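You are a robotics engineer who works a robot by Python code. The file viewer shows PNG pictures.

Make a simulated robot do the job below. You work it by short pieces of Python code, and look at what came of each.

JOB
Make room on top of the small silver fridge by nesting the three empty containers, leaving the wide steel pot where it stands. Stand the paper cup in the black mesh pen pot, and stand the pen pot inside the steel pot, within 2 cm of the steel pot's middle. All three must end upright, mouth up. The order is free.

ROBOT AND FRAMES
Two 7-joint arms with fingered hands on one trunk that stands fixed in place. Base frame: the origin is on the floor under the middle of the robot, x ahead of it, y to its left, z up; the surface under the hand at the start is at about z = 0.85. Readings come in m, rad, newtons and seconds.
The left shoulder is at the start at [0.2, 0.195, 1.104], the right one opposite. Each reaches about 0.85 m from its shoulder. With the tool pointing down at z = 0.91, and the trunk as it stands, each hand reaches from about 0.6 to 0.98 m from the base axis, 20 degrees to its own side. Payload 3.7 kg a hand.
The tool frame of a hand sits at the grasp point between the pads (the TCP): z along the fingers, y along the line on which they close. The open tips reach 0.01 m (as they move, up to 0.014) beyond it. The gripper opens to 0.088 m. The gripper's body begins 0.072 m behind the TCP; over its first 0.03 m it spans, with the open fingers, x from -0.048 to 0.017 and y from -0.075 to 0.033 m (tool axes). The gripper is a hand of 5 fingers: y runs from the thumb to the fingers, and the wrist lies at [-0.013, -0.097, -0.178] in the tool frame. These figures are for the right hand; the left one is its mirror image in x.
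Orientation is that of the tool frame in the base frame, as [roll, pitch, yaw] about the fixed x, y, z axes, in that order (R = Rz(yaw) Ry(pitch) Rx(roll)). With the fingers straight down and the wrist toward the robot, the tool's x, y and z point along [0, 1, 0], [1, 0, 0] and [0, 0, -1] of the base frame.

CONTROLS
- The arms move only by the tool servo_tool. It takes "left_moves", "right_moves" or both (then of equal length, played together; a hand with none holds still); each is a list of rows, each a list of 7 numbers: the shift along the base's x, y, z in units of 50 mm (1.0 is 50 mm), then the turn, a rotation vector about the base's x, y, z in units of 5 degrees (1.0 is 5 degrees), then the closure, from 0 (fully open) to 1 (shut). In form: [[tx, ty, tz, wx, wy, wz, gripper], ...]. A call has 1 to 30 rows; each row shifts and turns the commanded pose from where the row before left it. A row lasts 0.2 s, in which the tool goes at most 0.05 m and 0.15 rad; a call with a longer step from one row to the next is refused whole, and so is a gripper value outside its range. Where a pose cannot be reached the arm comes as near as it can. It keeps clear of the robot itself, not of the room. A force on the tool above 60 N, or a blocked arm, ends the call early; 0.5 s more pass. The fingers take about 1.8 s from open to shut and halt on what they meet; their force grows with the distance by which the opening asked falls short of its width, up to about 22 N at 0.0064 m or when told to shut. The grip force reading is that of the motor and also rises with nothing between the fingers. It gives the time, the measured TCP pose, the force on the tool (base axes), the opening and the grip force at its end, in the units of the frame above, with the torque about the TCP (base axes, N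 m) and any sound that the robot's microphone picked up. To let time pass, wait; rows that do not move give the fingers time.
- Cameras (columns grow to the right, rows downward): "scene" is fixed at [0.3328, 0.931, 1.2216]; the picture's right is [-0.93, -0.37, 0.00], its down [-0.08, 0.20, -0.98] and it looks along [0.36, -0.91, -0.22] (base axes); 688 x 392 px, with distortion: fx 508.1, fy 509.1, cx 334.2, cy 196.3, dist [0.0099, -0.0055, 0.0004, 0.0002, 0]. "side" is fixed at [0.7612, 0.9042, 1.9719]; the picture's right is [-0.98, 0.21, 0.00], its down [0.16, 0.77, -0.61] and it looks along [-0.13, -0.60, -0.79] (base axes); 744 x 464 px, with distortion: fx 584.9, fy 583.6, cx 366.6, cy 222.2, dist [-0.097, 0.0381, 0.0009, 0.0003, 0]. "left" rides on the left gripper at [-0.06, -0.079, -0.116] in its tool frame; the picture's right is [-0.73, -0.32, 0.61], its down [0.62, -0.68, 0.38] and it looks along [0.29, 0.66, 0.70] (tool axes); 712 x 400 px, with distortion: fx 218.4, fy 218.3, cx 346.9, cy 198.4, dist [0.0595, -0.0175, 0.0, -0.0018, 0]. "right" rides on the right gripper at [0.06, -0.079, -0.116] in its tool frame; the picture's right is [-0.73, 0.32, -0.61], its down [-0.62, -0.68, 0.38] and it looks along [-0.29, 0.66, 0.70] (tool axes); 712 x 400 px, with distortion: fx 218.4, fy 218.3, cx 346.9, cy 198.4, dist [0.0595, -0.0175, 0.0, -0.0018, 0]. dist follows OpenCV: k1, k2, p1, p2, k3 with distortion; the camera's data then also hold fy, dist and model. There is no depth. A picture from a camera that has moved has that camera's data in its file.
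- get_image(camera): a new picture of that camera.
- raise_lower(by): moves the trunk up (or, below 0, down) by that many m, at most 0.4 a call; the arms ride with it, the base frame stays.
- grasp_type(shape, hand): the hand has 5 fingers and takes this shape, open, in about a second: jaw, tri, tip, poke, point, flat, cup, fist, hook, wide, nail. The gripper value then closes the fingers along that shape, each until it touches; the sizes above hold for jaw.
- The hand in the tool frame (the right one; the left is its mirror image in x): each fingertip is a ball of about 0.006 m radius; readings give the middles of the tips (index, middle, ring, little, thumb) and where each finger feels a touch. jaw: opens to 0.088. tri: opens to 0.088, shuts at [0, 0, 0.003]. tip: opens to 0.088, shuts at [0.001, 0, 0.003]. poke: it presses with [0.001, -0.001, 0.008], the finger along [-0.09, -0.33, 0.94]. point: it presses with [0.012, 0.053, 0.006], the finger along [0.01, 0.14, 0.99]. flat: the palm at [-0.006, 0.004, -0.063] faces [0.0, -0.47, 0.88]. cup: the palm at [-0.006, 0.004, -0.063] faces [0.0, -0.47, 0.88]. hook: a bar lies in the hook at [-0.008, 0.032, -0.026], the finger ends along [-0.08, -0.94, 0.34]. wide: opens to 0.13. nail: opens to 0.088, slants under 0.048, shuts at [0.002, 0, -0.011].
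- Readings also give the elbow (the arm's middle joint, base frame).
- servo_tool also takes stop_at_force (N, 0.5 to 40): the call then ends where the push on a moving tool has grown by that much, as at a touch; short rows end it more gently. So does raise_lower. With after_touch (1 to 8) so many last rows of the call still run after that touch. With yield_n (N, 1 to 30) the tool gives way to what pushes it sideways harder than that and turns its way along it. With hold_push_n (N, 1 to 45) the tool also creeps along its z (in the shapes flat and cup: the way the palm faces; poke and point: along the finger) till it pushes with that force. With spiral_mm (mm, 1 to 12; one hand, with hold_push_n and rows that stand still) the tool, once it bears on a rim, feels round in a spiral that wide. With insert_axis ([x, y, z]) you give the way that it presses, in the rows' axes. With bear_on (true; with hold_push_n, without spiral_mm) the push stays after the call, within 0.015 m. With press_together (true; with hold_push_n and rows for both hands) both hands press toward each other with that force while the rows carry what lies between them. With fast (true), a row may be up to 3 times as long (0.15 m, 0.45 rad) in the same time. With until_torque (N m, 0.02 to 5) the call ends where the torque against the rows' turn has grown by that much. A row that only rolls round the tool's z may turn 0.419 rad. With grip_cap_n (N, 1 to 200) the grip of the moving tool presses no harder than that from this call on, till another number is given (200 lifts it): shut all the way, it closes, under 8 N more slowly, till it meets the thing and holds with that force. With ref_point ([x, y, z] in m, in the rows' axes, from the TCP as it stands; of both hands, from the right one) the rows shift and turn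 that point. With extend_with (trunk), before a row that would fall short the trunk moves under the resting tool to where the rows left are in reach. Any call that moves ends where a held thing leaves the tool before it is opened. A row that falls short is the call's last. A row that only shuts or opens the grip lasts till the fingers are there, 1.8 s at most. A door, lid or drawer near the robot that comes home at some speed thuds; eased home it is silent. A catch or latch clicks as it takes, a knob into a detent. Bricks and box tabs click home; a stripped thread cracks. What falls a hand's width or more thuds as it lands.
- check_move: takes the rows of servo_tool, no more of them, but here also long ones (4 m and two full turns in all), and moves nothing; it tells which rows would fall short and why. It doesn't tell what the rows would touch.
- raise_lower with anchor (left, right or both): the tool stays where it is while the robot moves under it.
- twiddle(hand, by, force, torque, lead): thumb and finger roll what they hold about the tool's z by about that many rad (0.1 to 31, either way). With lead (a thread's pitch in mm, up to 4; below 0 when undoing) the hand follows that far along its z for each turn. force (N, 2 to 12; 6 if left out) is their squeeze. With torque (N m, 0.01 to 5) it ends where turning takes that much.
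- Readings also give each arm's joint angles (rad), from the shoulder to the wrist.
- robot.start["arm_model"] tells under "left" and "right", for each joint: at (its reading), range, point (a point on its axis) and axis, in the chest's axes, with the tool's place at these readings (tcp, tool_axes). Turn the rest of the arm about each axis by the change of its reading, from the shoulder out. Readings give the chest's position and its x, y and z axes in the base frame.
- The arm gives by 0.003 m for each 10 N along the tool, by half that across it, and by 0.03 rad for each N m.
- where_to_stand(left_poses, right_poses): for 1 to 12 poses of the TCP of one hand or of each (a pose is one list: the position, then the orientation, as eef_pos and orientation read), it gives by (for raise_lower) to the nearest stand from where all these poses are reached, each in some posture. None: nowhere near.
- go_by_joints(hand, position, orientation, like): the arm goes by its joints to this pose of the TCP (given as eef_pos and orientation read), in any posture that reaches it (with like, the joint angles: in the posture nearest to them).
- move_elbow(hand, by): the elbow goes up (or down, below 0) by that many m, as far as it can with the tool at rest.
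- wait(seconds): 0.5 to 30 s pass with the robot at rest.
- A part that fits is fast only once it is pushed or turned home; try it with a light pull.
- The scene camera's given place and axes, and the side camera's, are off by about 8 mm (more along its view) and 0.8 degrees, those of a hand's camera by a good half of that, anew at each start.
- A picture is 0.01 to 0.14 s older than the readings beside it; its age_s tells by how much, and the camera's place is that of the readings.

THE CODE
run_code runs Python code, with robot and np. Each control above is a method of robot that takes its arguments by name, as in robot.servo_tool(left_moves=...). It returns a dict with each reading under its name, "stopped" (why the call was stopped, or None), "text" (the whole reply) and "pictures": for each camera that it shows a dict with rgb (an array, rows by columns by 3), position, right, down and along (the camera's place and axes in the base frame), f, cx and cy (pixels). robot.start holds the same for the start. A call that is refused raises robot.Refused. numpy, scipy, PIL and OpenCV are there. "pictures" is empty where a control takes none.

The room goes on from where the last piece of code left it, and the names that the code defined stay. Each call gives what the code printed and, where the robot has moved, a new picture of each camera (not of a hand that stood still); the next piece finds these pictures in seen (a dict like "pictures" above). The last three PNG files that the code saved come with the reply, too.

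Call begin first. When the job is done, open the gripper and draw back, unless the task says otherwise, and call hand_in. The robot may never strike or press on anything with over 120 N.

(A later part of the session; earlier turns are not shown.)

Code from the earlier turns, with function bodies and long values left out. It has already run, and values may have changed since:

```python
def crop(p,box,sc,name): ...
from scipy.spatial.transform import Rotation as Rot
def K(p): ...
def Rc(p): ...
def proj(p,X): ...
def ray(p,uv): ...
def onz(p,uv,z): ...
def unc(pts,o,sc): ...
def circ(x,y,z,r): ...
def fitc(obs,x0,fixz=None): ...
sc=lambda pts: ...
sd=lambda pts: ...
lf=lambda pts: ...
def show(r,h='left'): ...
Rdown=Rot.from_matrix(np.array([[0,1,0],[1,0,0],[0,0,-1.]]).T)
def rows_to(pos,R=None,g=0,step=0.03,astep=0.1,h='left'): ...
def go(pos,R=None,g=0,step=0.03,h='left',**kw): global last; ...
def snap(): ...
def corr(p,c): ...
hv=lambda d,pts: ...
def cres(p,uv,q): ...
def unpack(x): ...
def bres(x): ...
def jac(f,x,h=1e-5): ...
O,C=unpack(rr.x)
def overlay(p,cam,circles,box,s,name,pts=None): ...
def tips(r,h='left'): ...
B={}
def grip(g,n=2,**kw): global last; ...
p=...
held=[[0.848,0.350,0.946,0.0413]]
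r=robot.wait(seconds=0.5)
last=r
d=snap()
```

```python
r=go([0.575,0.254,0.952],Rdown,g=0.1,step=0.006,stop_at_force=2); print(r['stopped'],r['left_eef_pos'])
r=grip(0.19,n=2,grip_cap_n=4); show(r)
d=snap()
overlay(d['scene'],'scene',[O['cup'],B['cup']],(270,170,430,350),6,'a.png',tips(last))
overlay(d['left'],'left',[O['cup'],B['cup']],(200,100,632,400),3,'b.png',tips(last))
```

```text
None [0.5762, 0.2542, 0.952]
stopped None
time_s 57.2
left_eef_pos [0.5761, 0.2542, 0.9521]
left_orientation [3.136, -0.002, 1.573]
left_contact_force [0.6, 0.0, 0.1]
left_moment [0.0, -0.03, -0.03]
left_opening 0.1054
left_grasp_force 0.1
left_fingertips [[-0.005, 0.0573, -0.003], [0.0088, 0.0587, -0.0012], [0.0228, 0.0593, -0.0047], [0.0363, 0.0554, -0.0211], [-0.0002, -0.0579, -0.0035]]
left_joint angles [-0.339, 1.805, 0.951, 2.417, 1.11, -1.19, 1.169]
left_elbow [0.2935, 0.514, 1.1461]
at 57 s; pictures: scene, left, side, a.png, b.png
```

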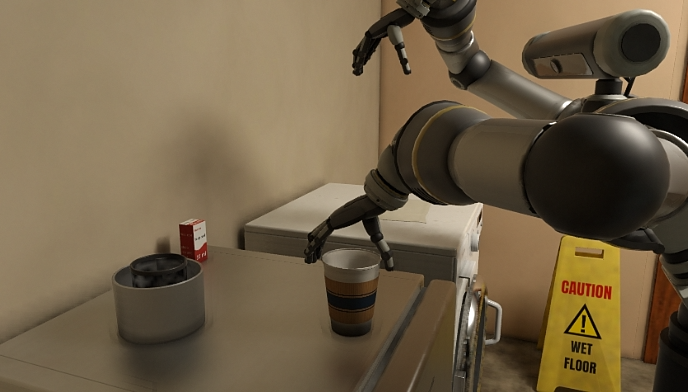

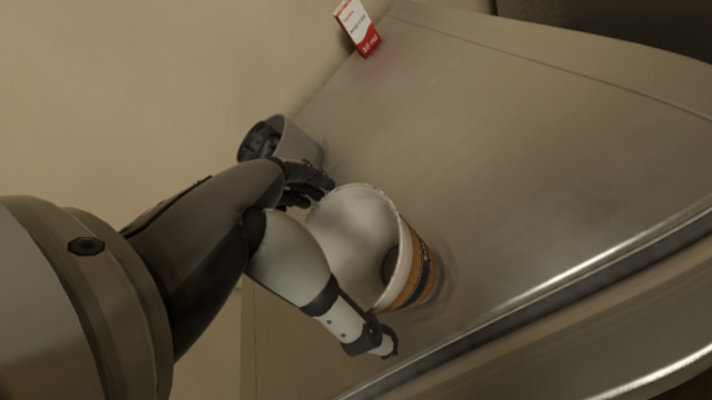

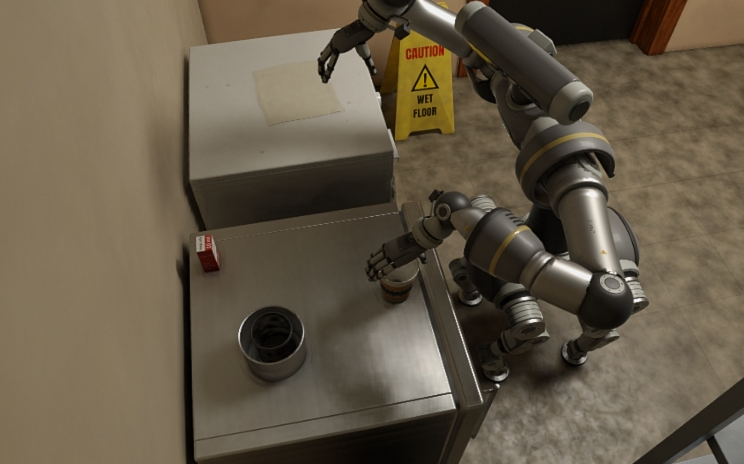

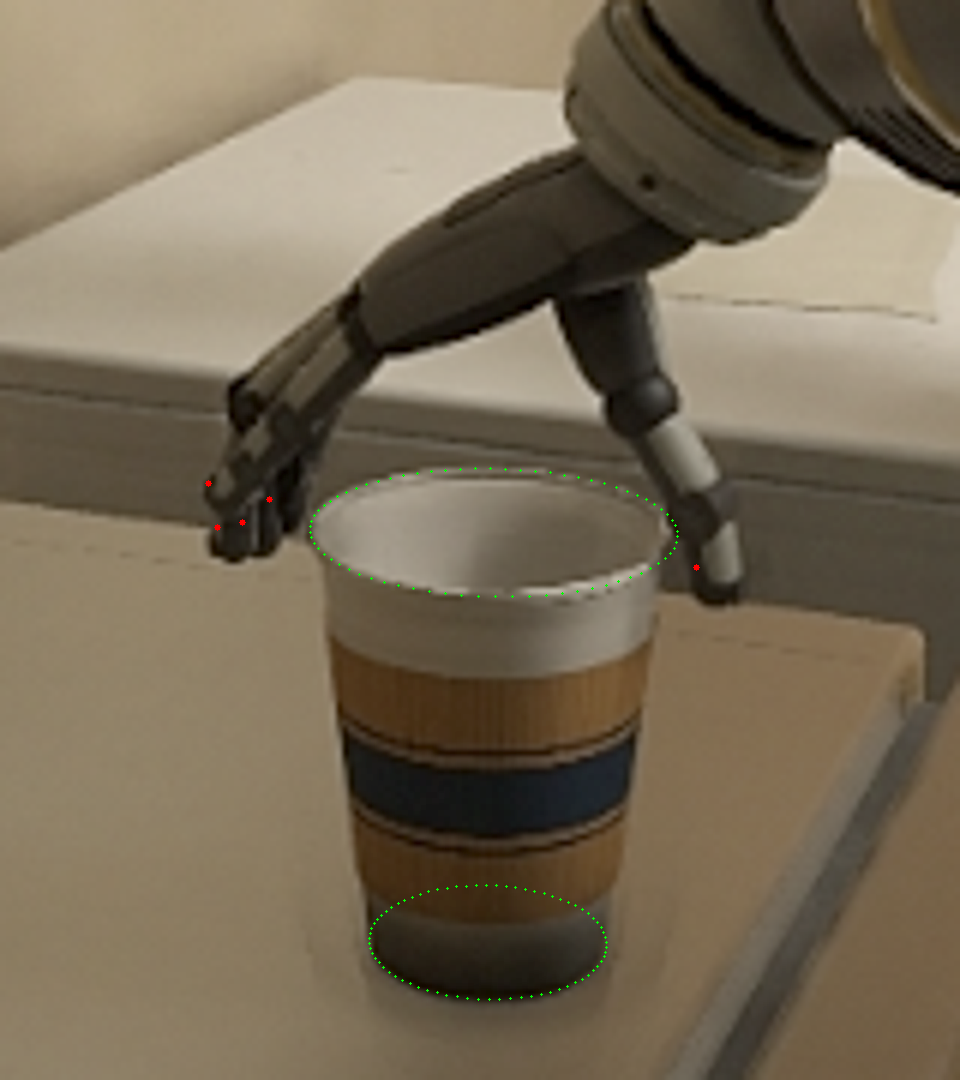

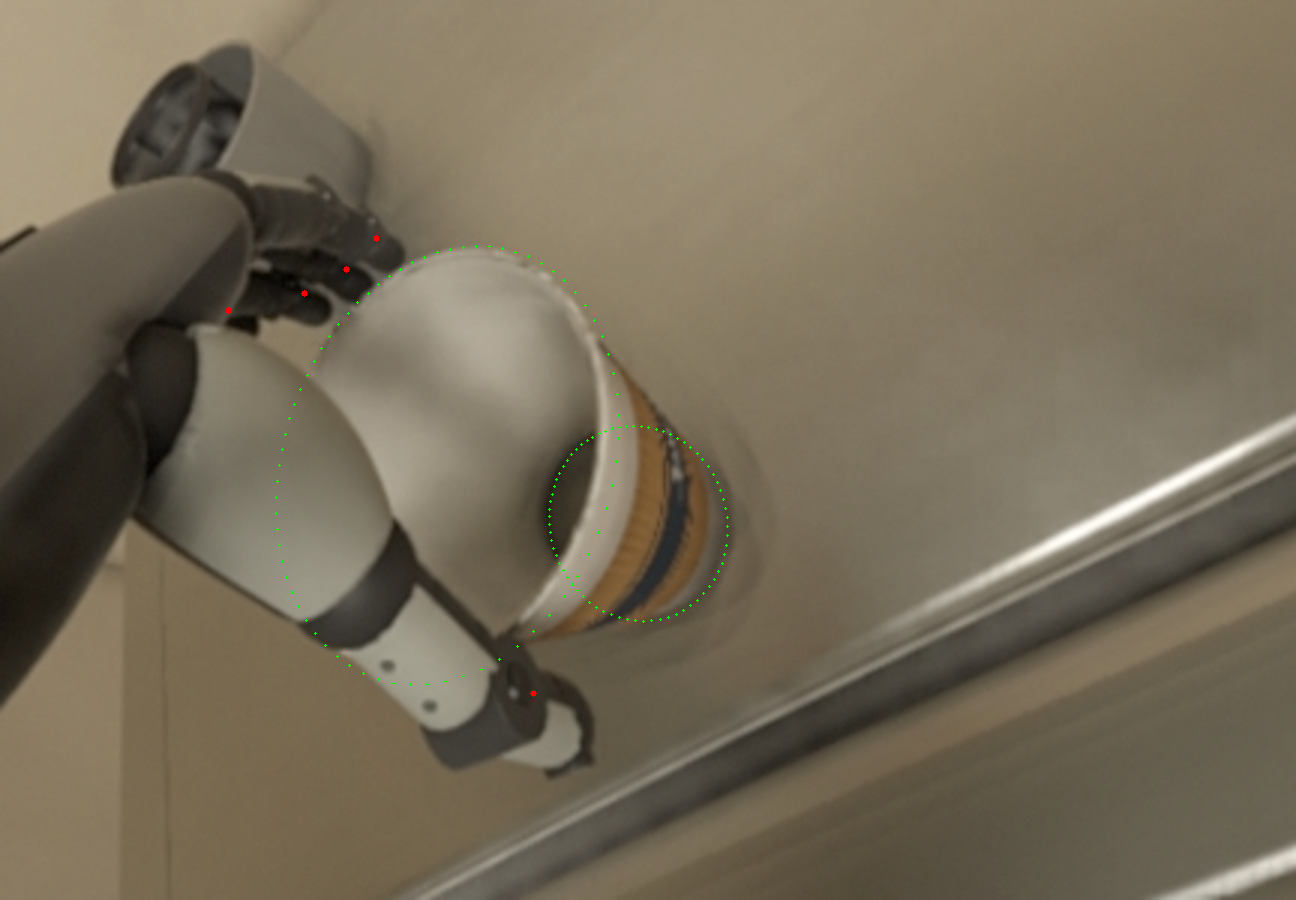

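```python
r=go([0.574,0.254,0.951],Rdown,g=0.19,step=0.002)
r=grip(1.0,n=3,grip_cap_n=4); show(r); print(r.get('left_mean force'))
d=snap()
overlay(d['scene'],'scene',[O['cup'],B['cup']],(270,170,430,350),6,'a.png',tips(last))
overlay(d['left'],'left',[O['cup'],B['cup']],(200,100,632,400),3,'b.png',tips(last))
```

```text
stopped None
time_s 59.4
left_eef_pos [0.5725, 0.2547, 0.9521]
left_orientation [-3.138, 0.003, 1.564]
left_contact_force [-0.2, 0.9, 1.2]
left_moment [0.02, 0.07, -0.04]
left_opening 0.0821
left_grasp_force 4.1
left_fingertips [[-0.0052, 0.0512, 0.0005], [0.0088, 0.0471, 0.0032], [0.0225, 0.0445, -0.0005], [0.0359, 0.0429, -0.0144], [0.0003, -0.0507, 0.0011]]
left_joint angles [-0.335, 1.796, 0.951, 2.417, 1.124, -1.187, 1.15]
left_elbow [0.2931, 0.5131, 1.1495]
left_touch [[-0.0052, 0.0445, -0.0102], [0.0085, 0.0417, 0.0022], None, None, [-0.0005, -0.0429, -0.0105]]
[-0.13, 0.1, 0.67]
at 59 s; pictures: scene, left, side, a.png, b.png
```

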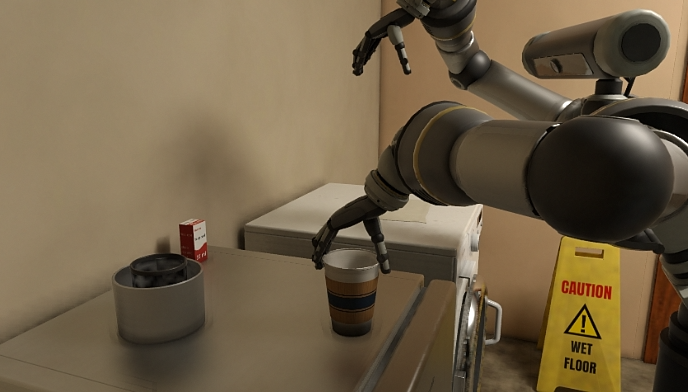

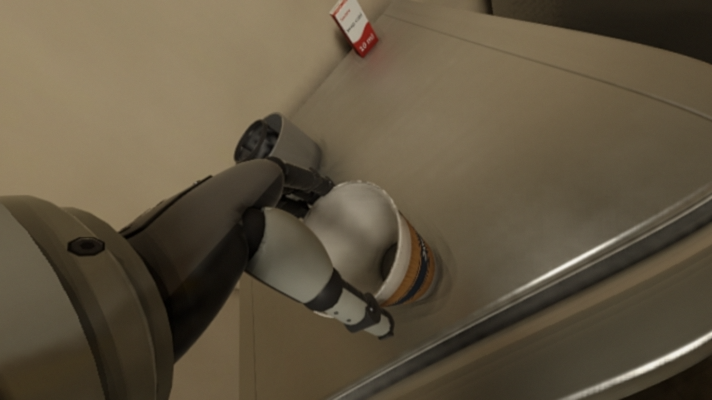

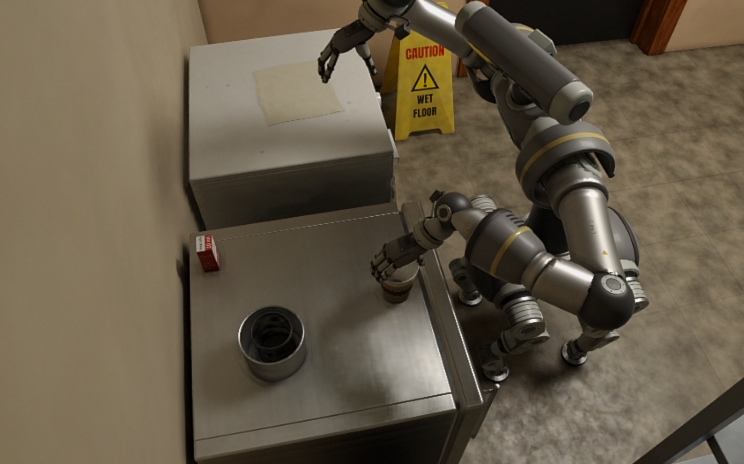

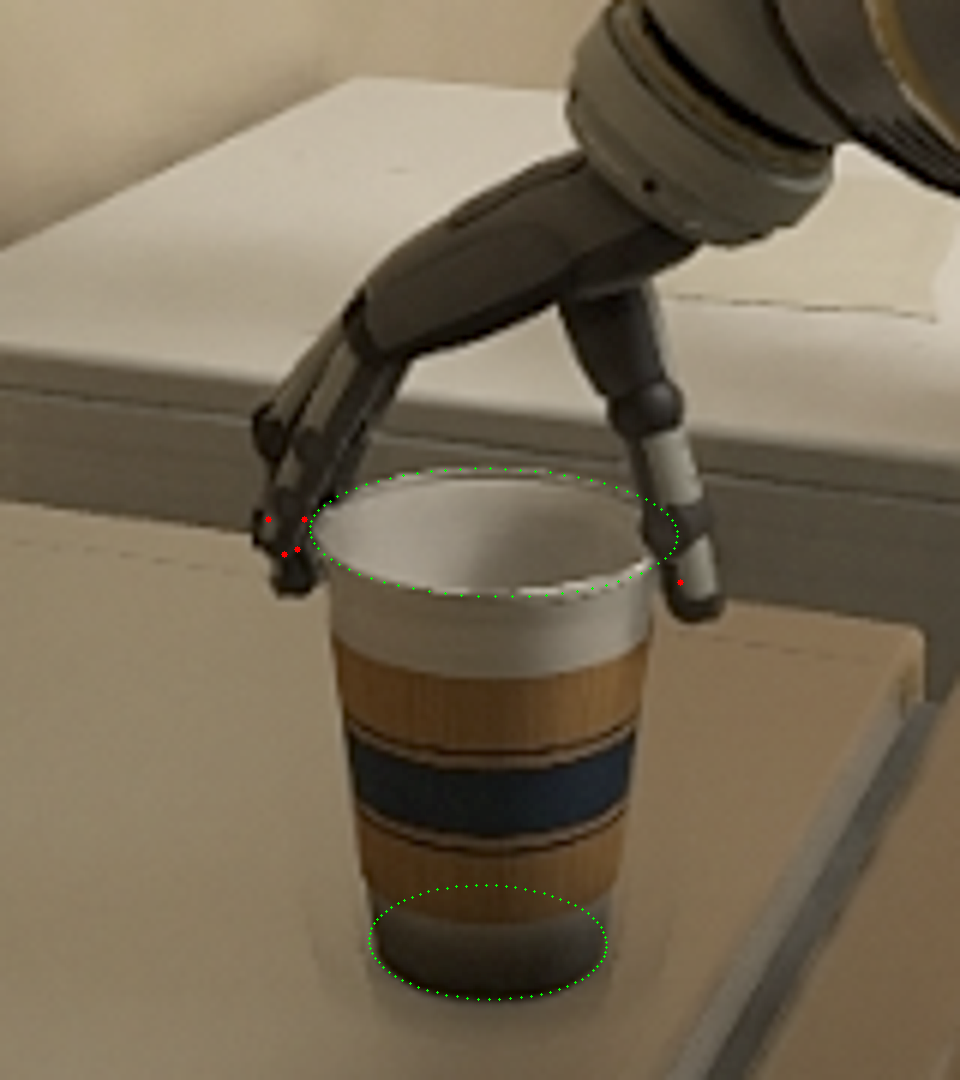

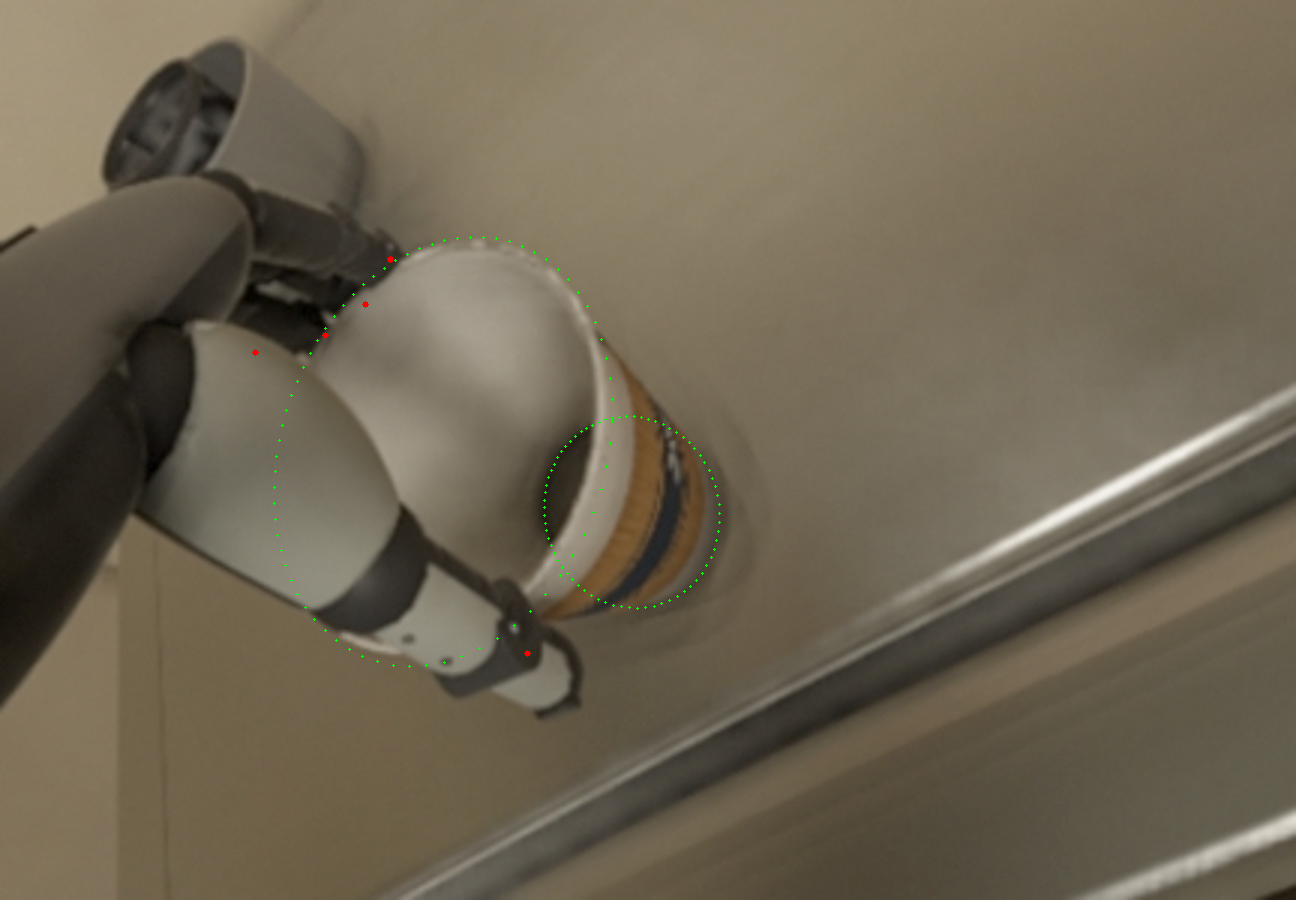

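```python
p=np.array(last['left_eef_pos'])
r=go(p+[0,0,0.015],None,g=1,step=0.004); print(r['stopped'],r['left_opening'],r.get('left_touch'))
r=robot.wait(seconds=1.5); last=r; show(r); print(r.get('left_mean force'))
d=snap()
p2=np.array(last['left_eef_pos']); dp=np.r_[p2-p,0]
overlay(d['scene'],'scene',[O['cup']+dp,B['cup']+dp],(270,170,430,350),6,'a.png',tips(last))
overlay(d['left'],'left',[O['cup']+dp,B['cup']+dp],(200,100,632,400),3,'b.png',tips(last))
pg=p.copy()
```

```text
None 0.0825 [[-0.0047, 0.0433, -0.0004], [0.008, 0.0405, 0.0029], None, None, [0.0, -0.0417, 0.0025]]
stopped None
time_s 62.2
left_eef_pos [0.5713, 0.2541, 0.9673]
left_orientation [-3.139, 0.003, 1.564]
left_contact_force [0.4, 1.7, 2.0]
left_moment [0.0, 0.03, -0.01]
left_opening 0.0781
left_grasp_force 4.4
left_fingertips [[-0.0053, 0.0467, 0.0031], [0.0093, 0.0413, 0.0037], [0.0234, 0.0387, 0.0004], [0.0363, 0.0387, -0.0114], [0.0001, -0.0453, 0.0024]]
left_joint angles [-0.298, 1.799, 0.969, 2.412, 1.176, -1.211, 1.129]
left_elbow [0.2916, 0.5141, 1.1501]
left_touch [[-0.0056, 0.042, -0.0008], [0.0074, 0.0377, 0.0029], None, None, [-0.0008, -0.0413, 0.0043]]
[0.12, 0.06, 0.33]
at 62 s; pictures: scene, left, side, a.png, b.png
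```

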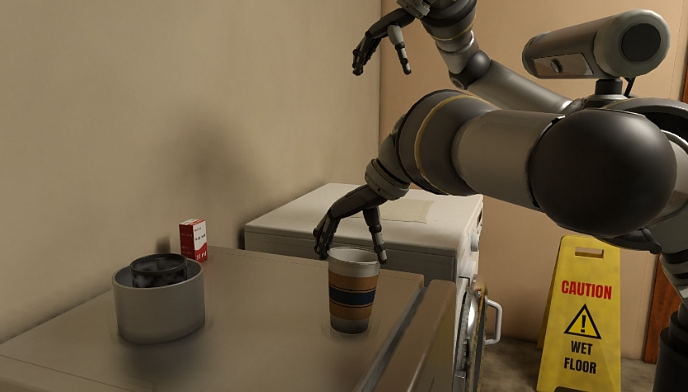

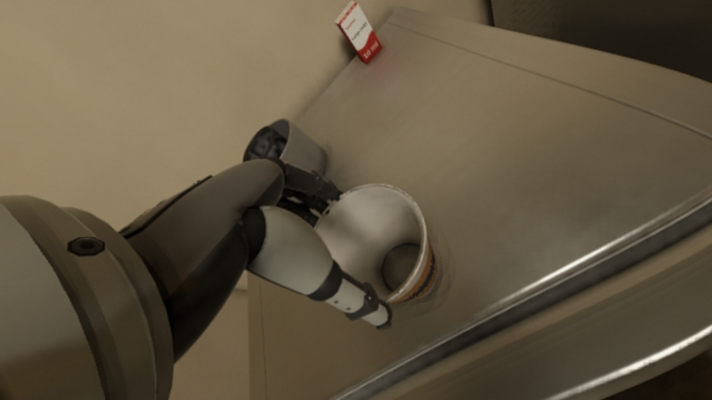

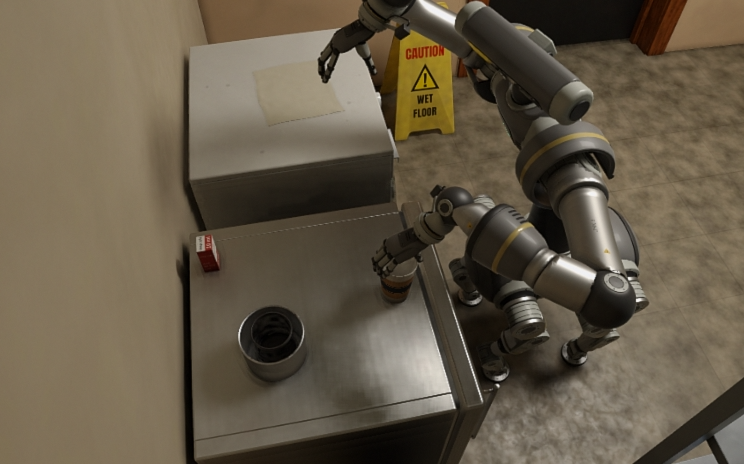

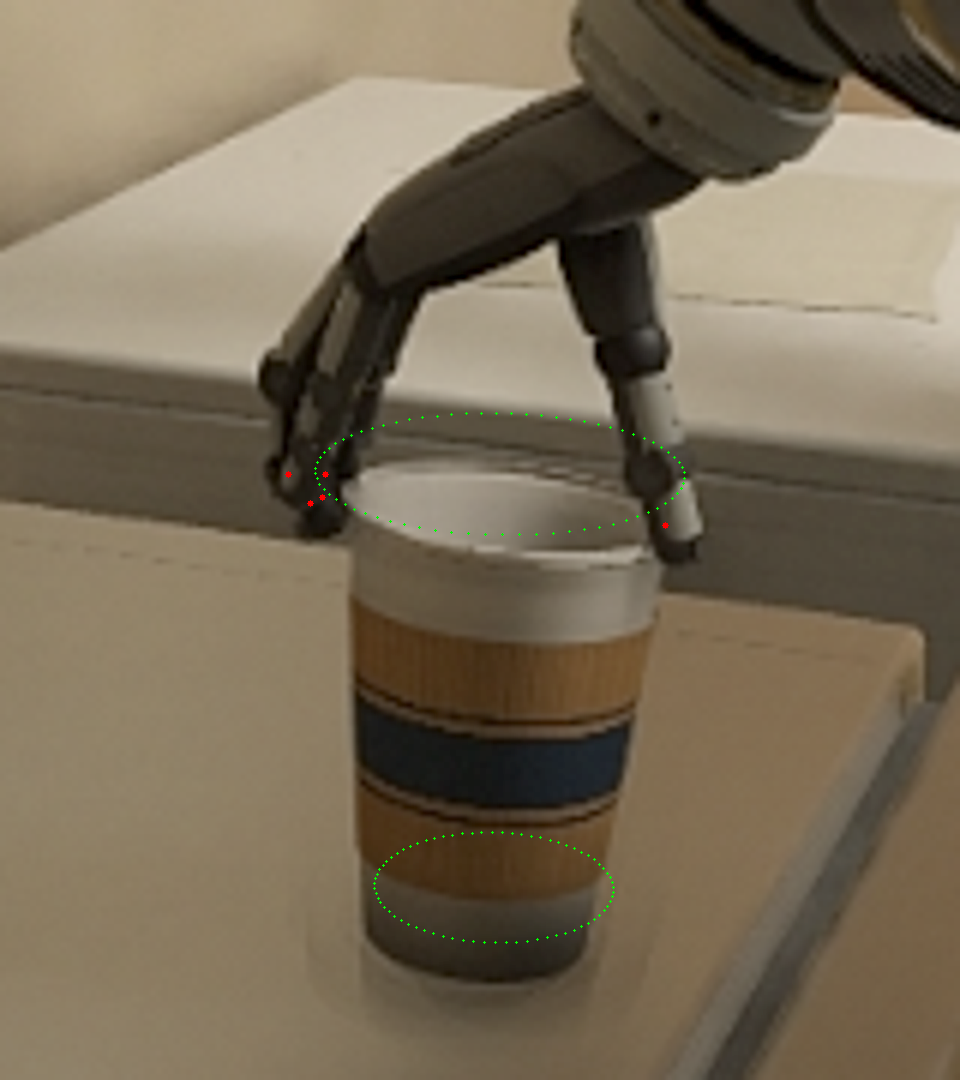

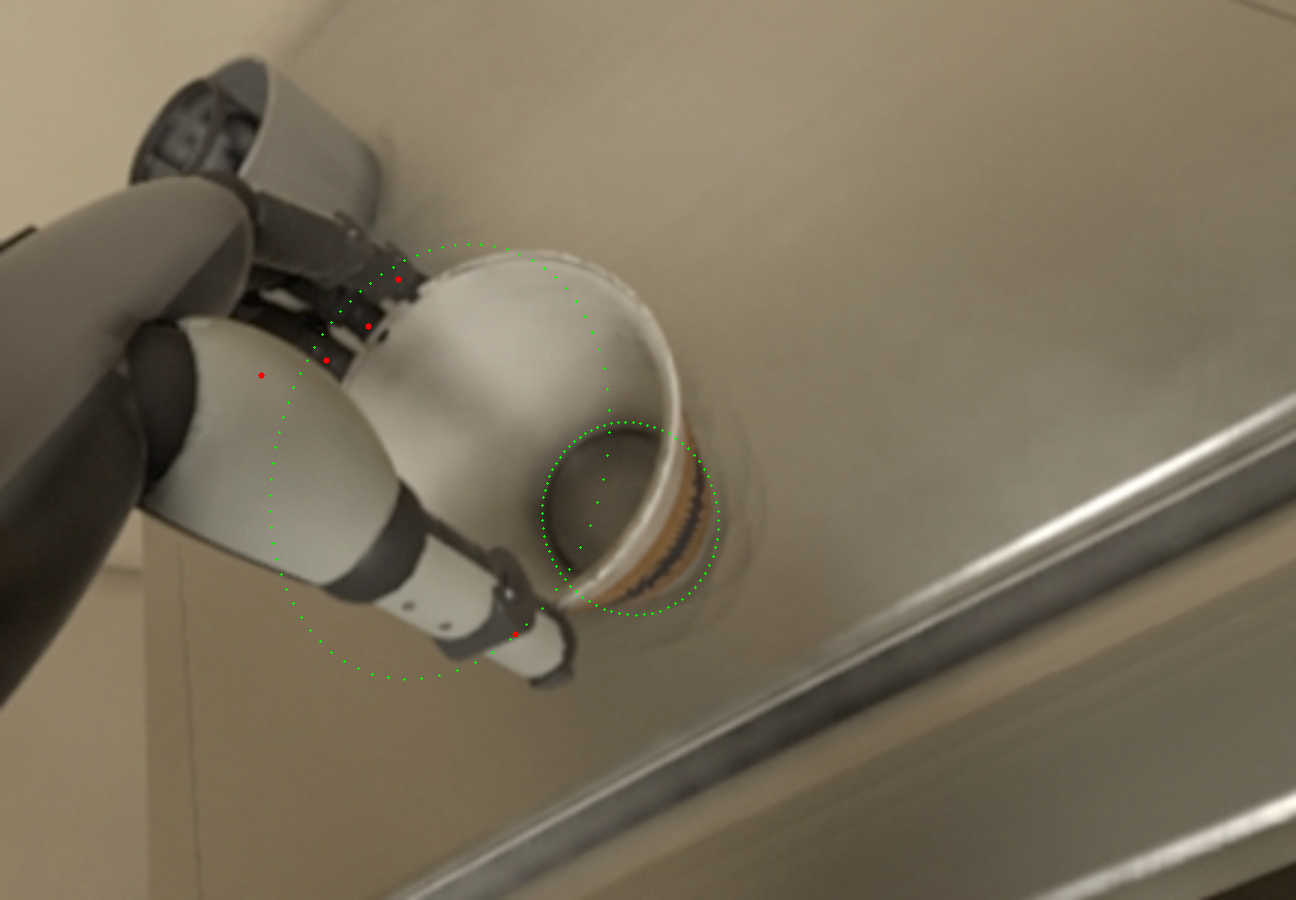

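```python
p=np.array(last['left_eef_pos'])
r=go(p+[0.002,0.002,-0.003],None,g=1,step=0.002); print(r['stopped'],r['left_opening'],r.get('left_touch'))
r=robot.servo_tool(left_moves=[[0,0,0,0,0,0,g] for g in (0.36,0.31,0.26,0.2,0.12)]); last=r; show(r)
r=robot.wait(seconds=1.0); last=r
p=np.array(last['left_eef_pos'])
r=go([p[0],p[1],1.02],Rdown,g=0.12,step=0.01); r=robot.wait(seconds=0.5); last=r
d=snap()
overlay(d['scene'],'scene',[O['cup'],B['cup']],(270,170,430,350),6,'a.png',tips(last))
overlay(d['left'],'left',[O['cup'],B['cup']],(200,100,632,400),3,'b.png',tips(last))
```

```text
None 0.0766 [[-0.006, 0.0411, -0.0012], [0.0067, 0.0378, 0.0027], None, None, [0.001, -0.0399, 0.0021]]
stopped None
time_s 66.0
left_eef_pos [0.5741, 0.2562, 0.9649]
left_orientation [-3.139, 0.003, 1.564]
left_contact_force [1.4, 0.4, -0.1]
left_moment [0.0, 0.0, 0.0]
left_opening 0.1126
left_grasp_force 0.1
left_fingertips [[-0.0066, 0.0637, -0.006], [0.0085, 0.0634, -0.0052], [0.0227, 0.0635, -0.0081], [0.0365, 0.0589, -0.023], [0.0006, -0.0627, -0.0057]]
left_joint angles [-0.304, 1.796, 0.962, 2.405, 1.168, -1.201, 1.124]
left_elbow [0.2902, 0.5147, 1.1508]
at 69 s; pictures: scene, left, side, a.png, b.png
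```

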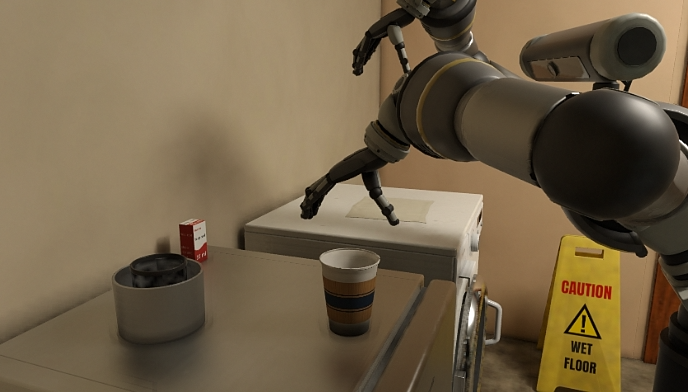

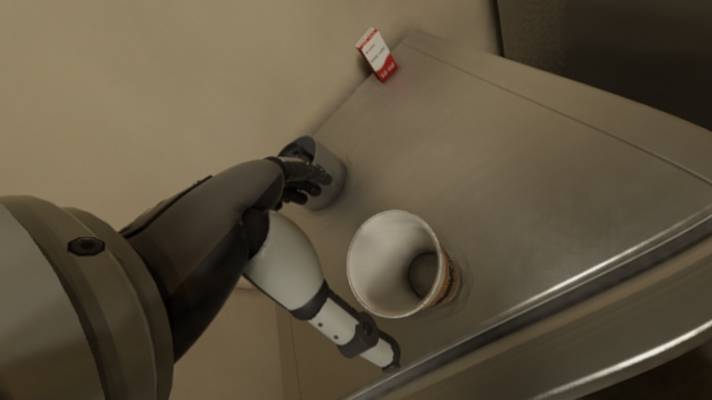

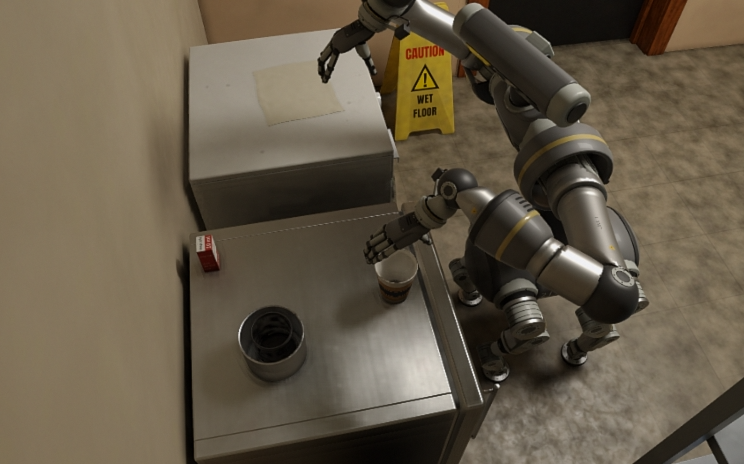

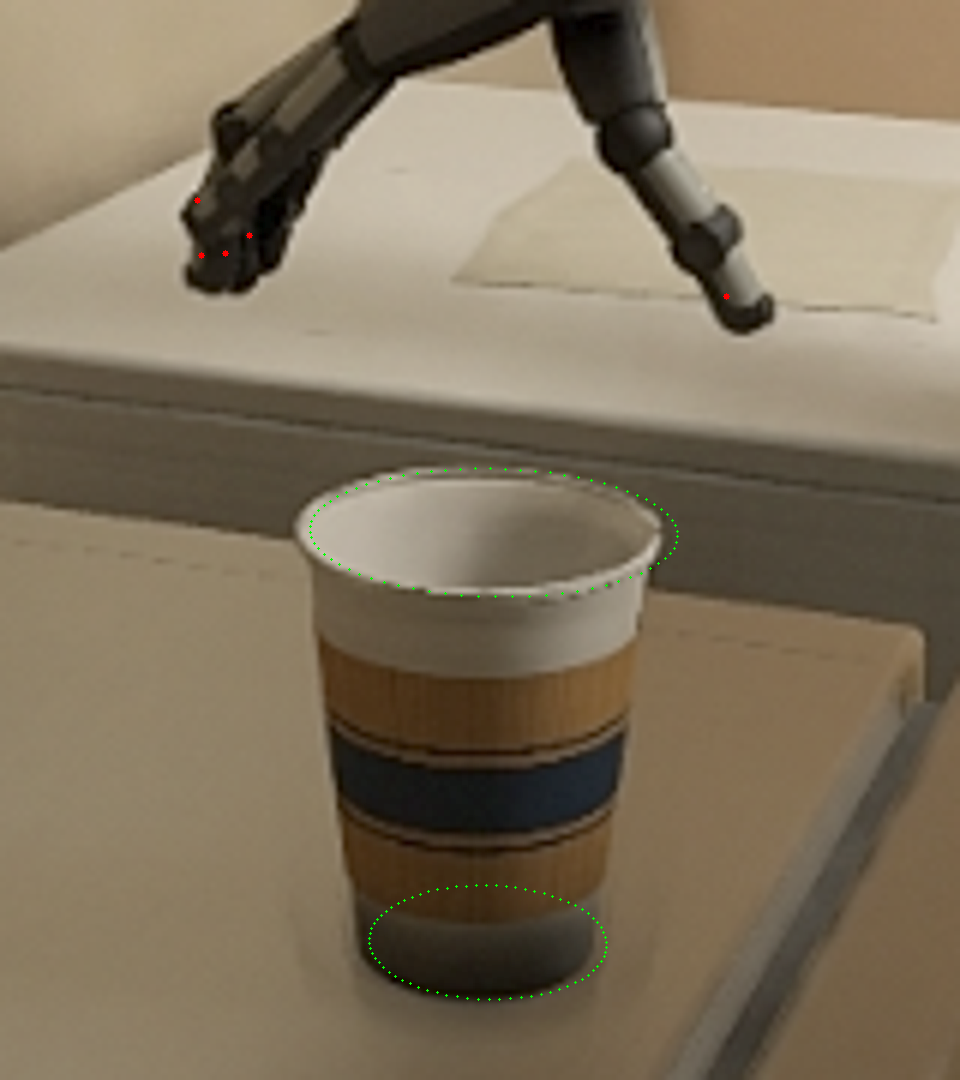

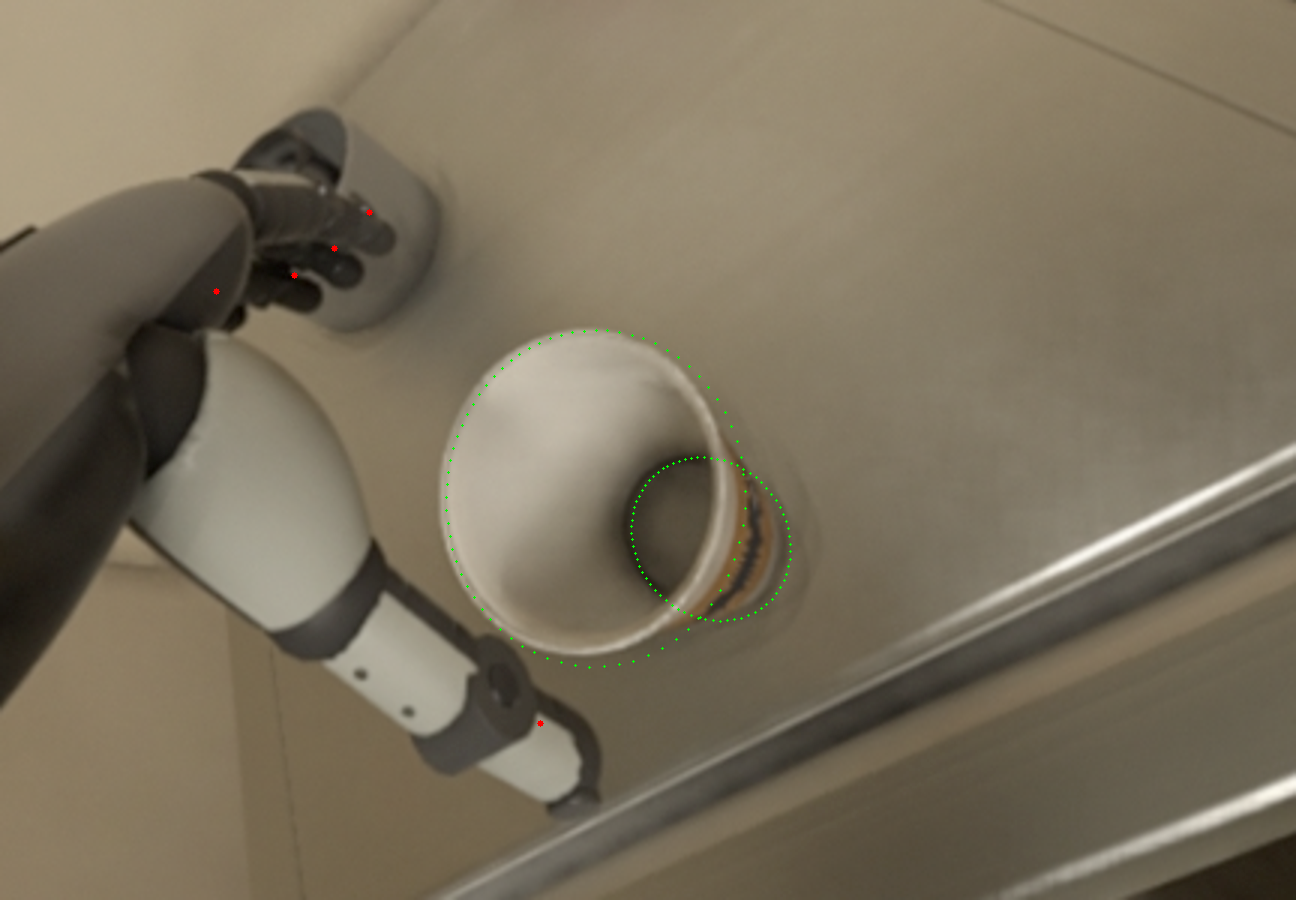

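```python
Rp=Rot.from_euler('y',7,degrees=True)*Rdown
print(Rp.as_matrix().round(3))
r=go([0.62,0.255,1.02],Rp,g=0.12,step=0.02)
r=robot.grasp_type(shape='tri',hand='left'); last=r
r=grip(1.0,n=2,grip_cap_n=6); show(r)
d=snap()
overlay(d['scene'],'scene',[],(250,140,410,320),6,'a.png',tips(last))
r=grip(0.65,n=2); show(r)
d=snap()
overlay(d['scene'],'scene',[],(250,140,410,320),6,'b.png',tips(last))
```

```text
[[ 0.     0.993 -0.122]
 [ 1.     0.     0.   ]
 [ 0.    -0.122 -0.993]]
stopped None
time_s 78.3
left_eef_pos [0.6205, 0.2546, 1.0213]
left_orientation [-3.018, 0.007, 1.573]
left_contact_force [0.2, 0.2, -0.1]
left_moment [-0.02, -0.03, -0.01]
left_opening 0.0001
left_grasp_force 0.1
left_fingertips [[-0.0084, 0.0126, 0.0045], [0.0071, 0.0031, 0.0037], [0.0218, -0.0061, -0.0459], [0.0293, -0.0068, -0.0517], [-0.0005, -0.0043, 0.0031]]
left_joint angles [-0.274, 2.005, 1.009, 2.107, 1.487, -1.223, 0.962]
left_elbow [0.3296, 0.4852, 1.2063]
stopped None
time_s 79.6
left_eef_pos [0.6205, 0.2546, 1.0213]
left_orientation [-3.018, 0.007, 1.573]
left_contact_force [-0.5, 0.4, -0.3]
left_moment [0.0, -0.03, 0.01]
left_opening 0.0292
left_grasp_force 0.0
left_fingertips [[-0.0084, 0.0208, 0.0029], [0.0064, 0.022, 0.0046], [0.0218, -0.0061, -0.0459], [0.0293, -0.0068, -0.0517], [0.0007, -0.0218, 0.0022]]
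left_joint angles [-0.274, 2.005, 1.009, 2.107, 1.487, -1.223, 0.962]
left_elbow [0.3296, 0.4852, 1.2063]
at 80 s; pictures: scene, left, side, a.png, b.png
```

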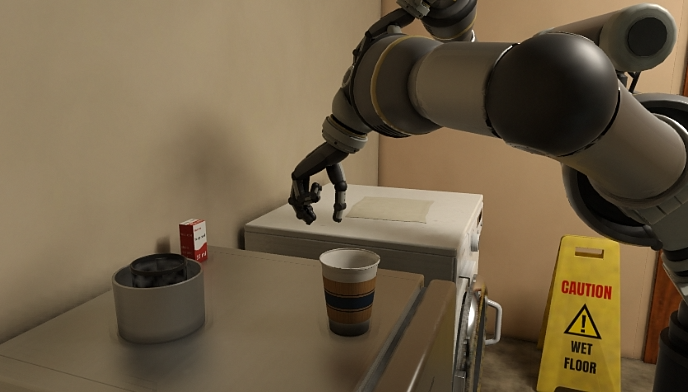

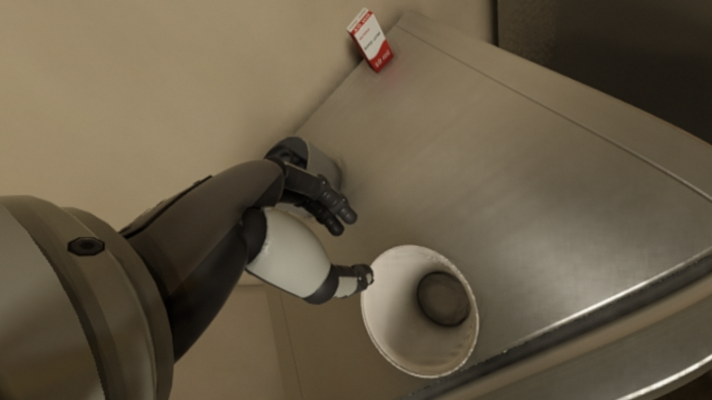

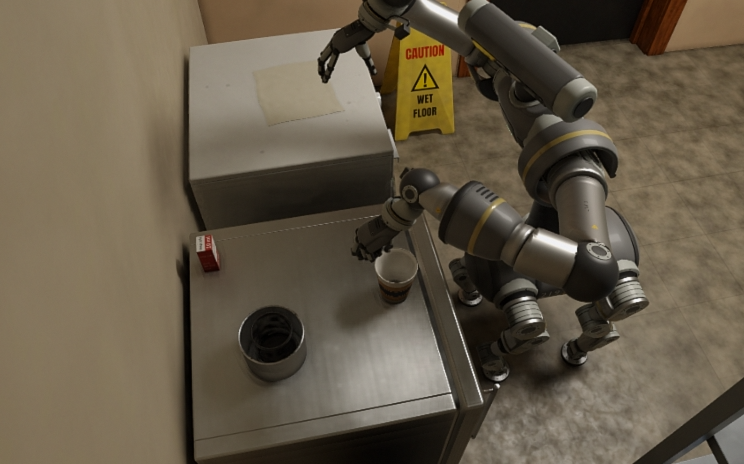

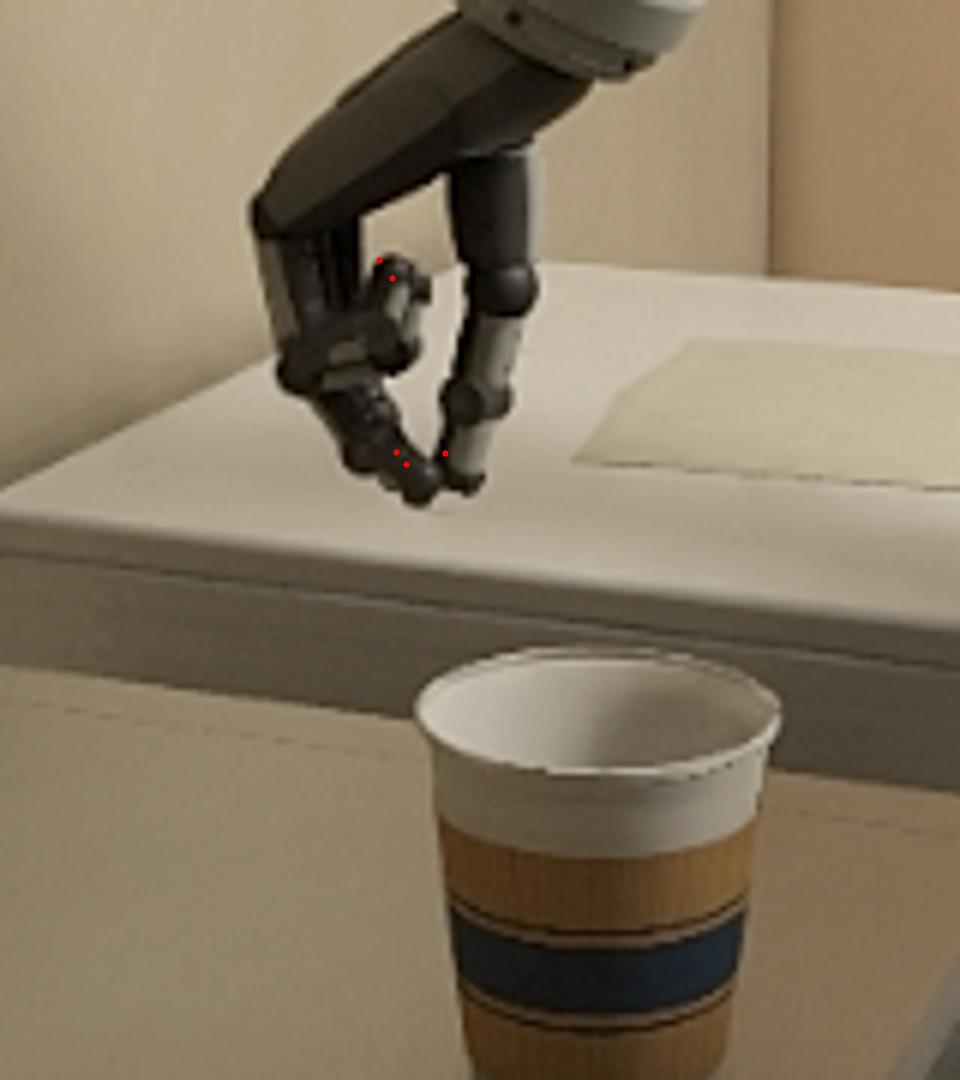

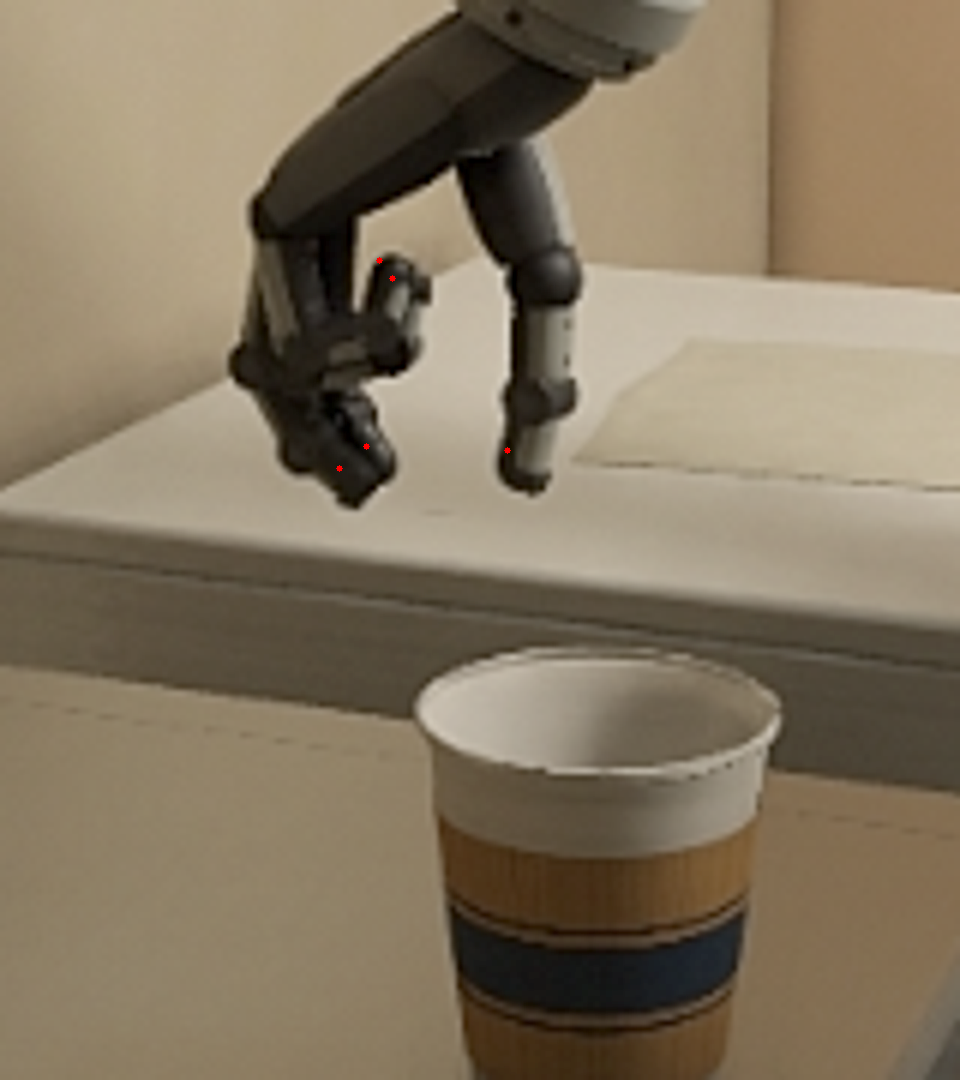

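```python
r=robot.grasp_type(shape='jaw',hand='left'); last=r
for g in (0.65,0.85,0.95,1.0):
    r=grip(g,n=2); print(g,r['left_opening'],r['left_grasp_force'],r['left_fingertips'])
d=snap()
overlay(d['scene'],'scene',[],(250,140,410,320),6,'a.png',tips(last))
r=grip(0.68,n=2); show(r)
d=snap()
overlay(d['scene'],'scene',[],(250,140,410,320),6,'b.png',tips(last))
```

```text
0.65 0.0308 0.1 [[-0.0053, 0.0215, 0.0035], [0.0095, 0.0223, 0.003], [0.0224, 0.0228, -0.0001], [0.0367, 0.0242, -0.0098], [0.0003, -0.0211, 0.0019]]
0.85 0.0143 0.0 [[-0.0051, 0.0121, 0.0031], [0.0089, 0.0115, 0.0038], [0.0232, 0.0125, -0.0001], [0.036, 0.015, -0.0097], [-0.0004, -0.0132, 0.0017]]
0.95 0.0056 0.1 [[-0.0051, 0.0077, 0.0028], [0.009, 0.0094, 0.0031], [0.0229, 0.0076, -0.0001], [0.0357, 0.0104, -0.0094], [-0.0004, -0.0096, 0.0023]]
1.0 0.0001 5.8 [[-0.0064, 0.0035, 0.0027], [0.0097, 0.0023, 0.0027], [0.0219, 0.0034, -0.0002], [0.0362, 0.0039, -0.0101], [0.0005, -0.0032, 0.0024]]
stopped None
time_s 87.9
left_eef_pos [0.6205, 0.2546, 1.0213]
left_orientation [-3.017, 0.006, 1.574]
left_contact_force [0.7, -0.3, 0.1]
left_moment [0.0, 0.0, 0.0]
left_opening 0.0271
left_grasp_force 0.0
left_fingertips [[-0.0055, 0.0195, 0.0032], [0.0091, 0.0205, 0.0031], [0.0228, 0.0207, 0.0], [0.0362, 0.0213, -0.0107], [-0.0005, -0.0214, 0.0032]]
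left_joint angles [-0.274, 2.005, 1.009, 2.107, 1.487, -1.223, 0.962]
left_elbow [0.3296, 0.4852, 1.2063]
at 88 s; pictures: scene, side, a.png, b.png
```

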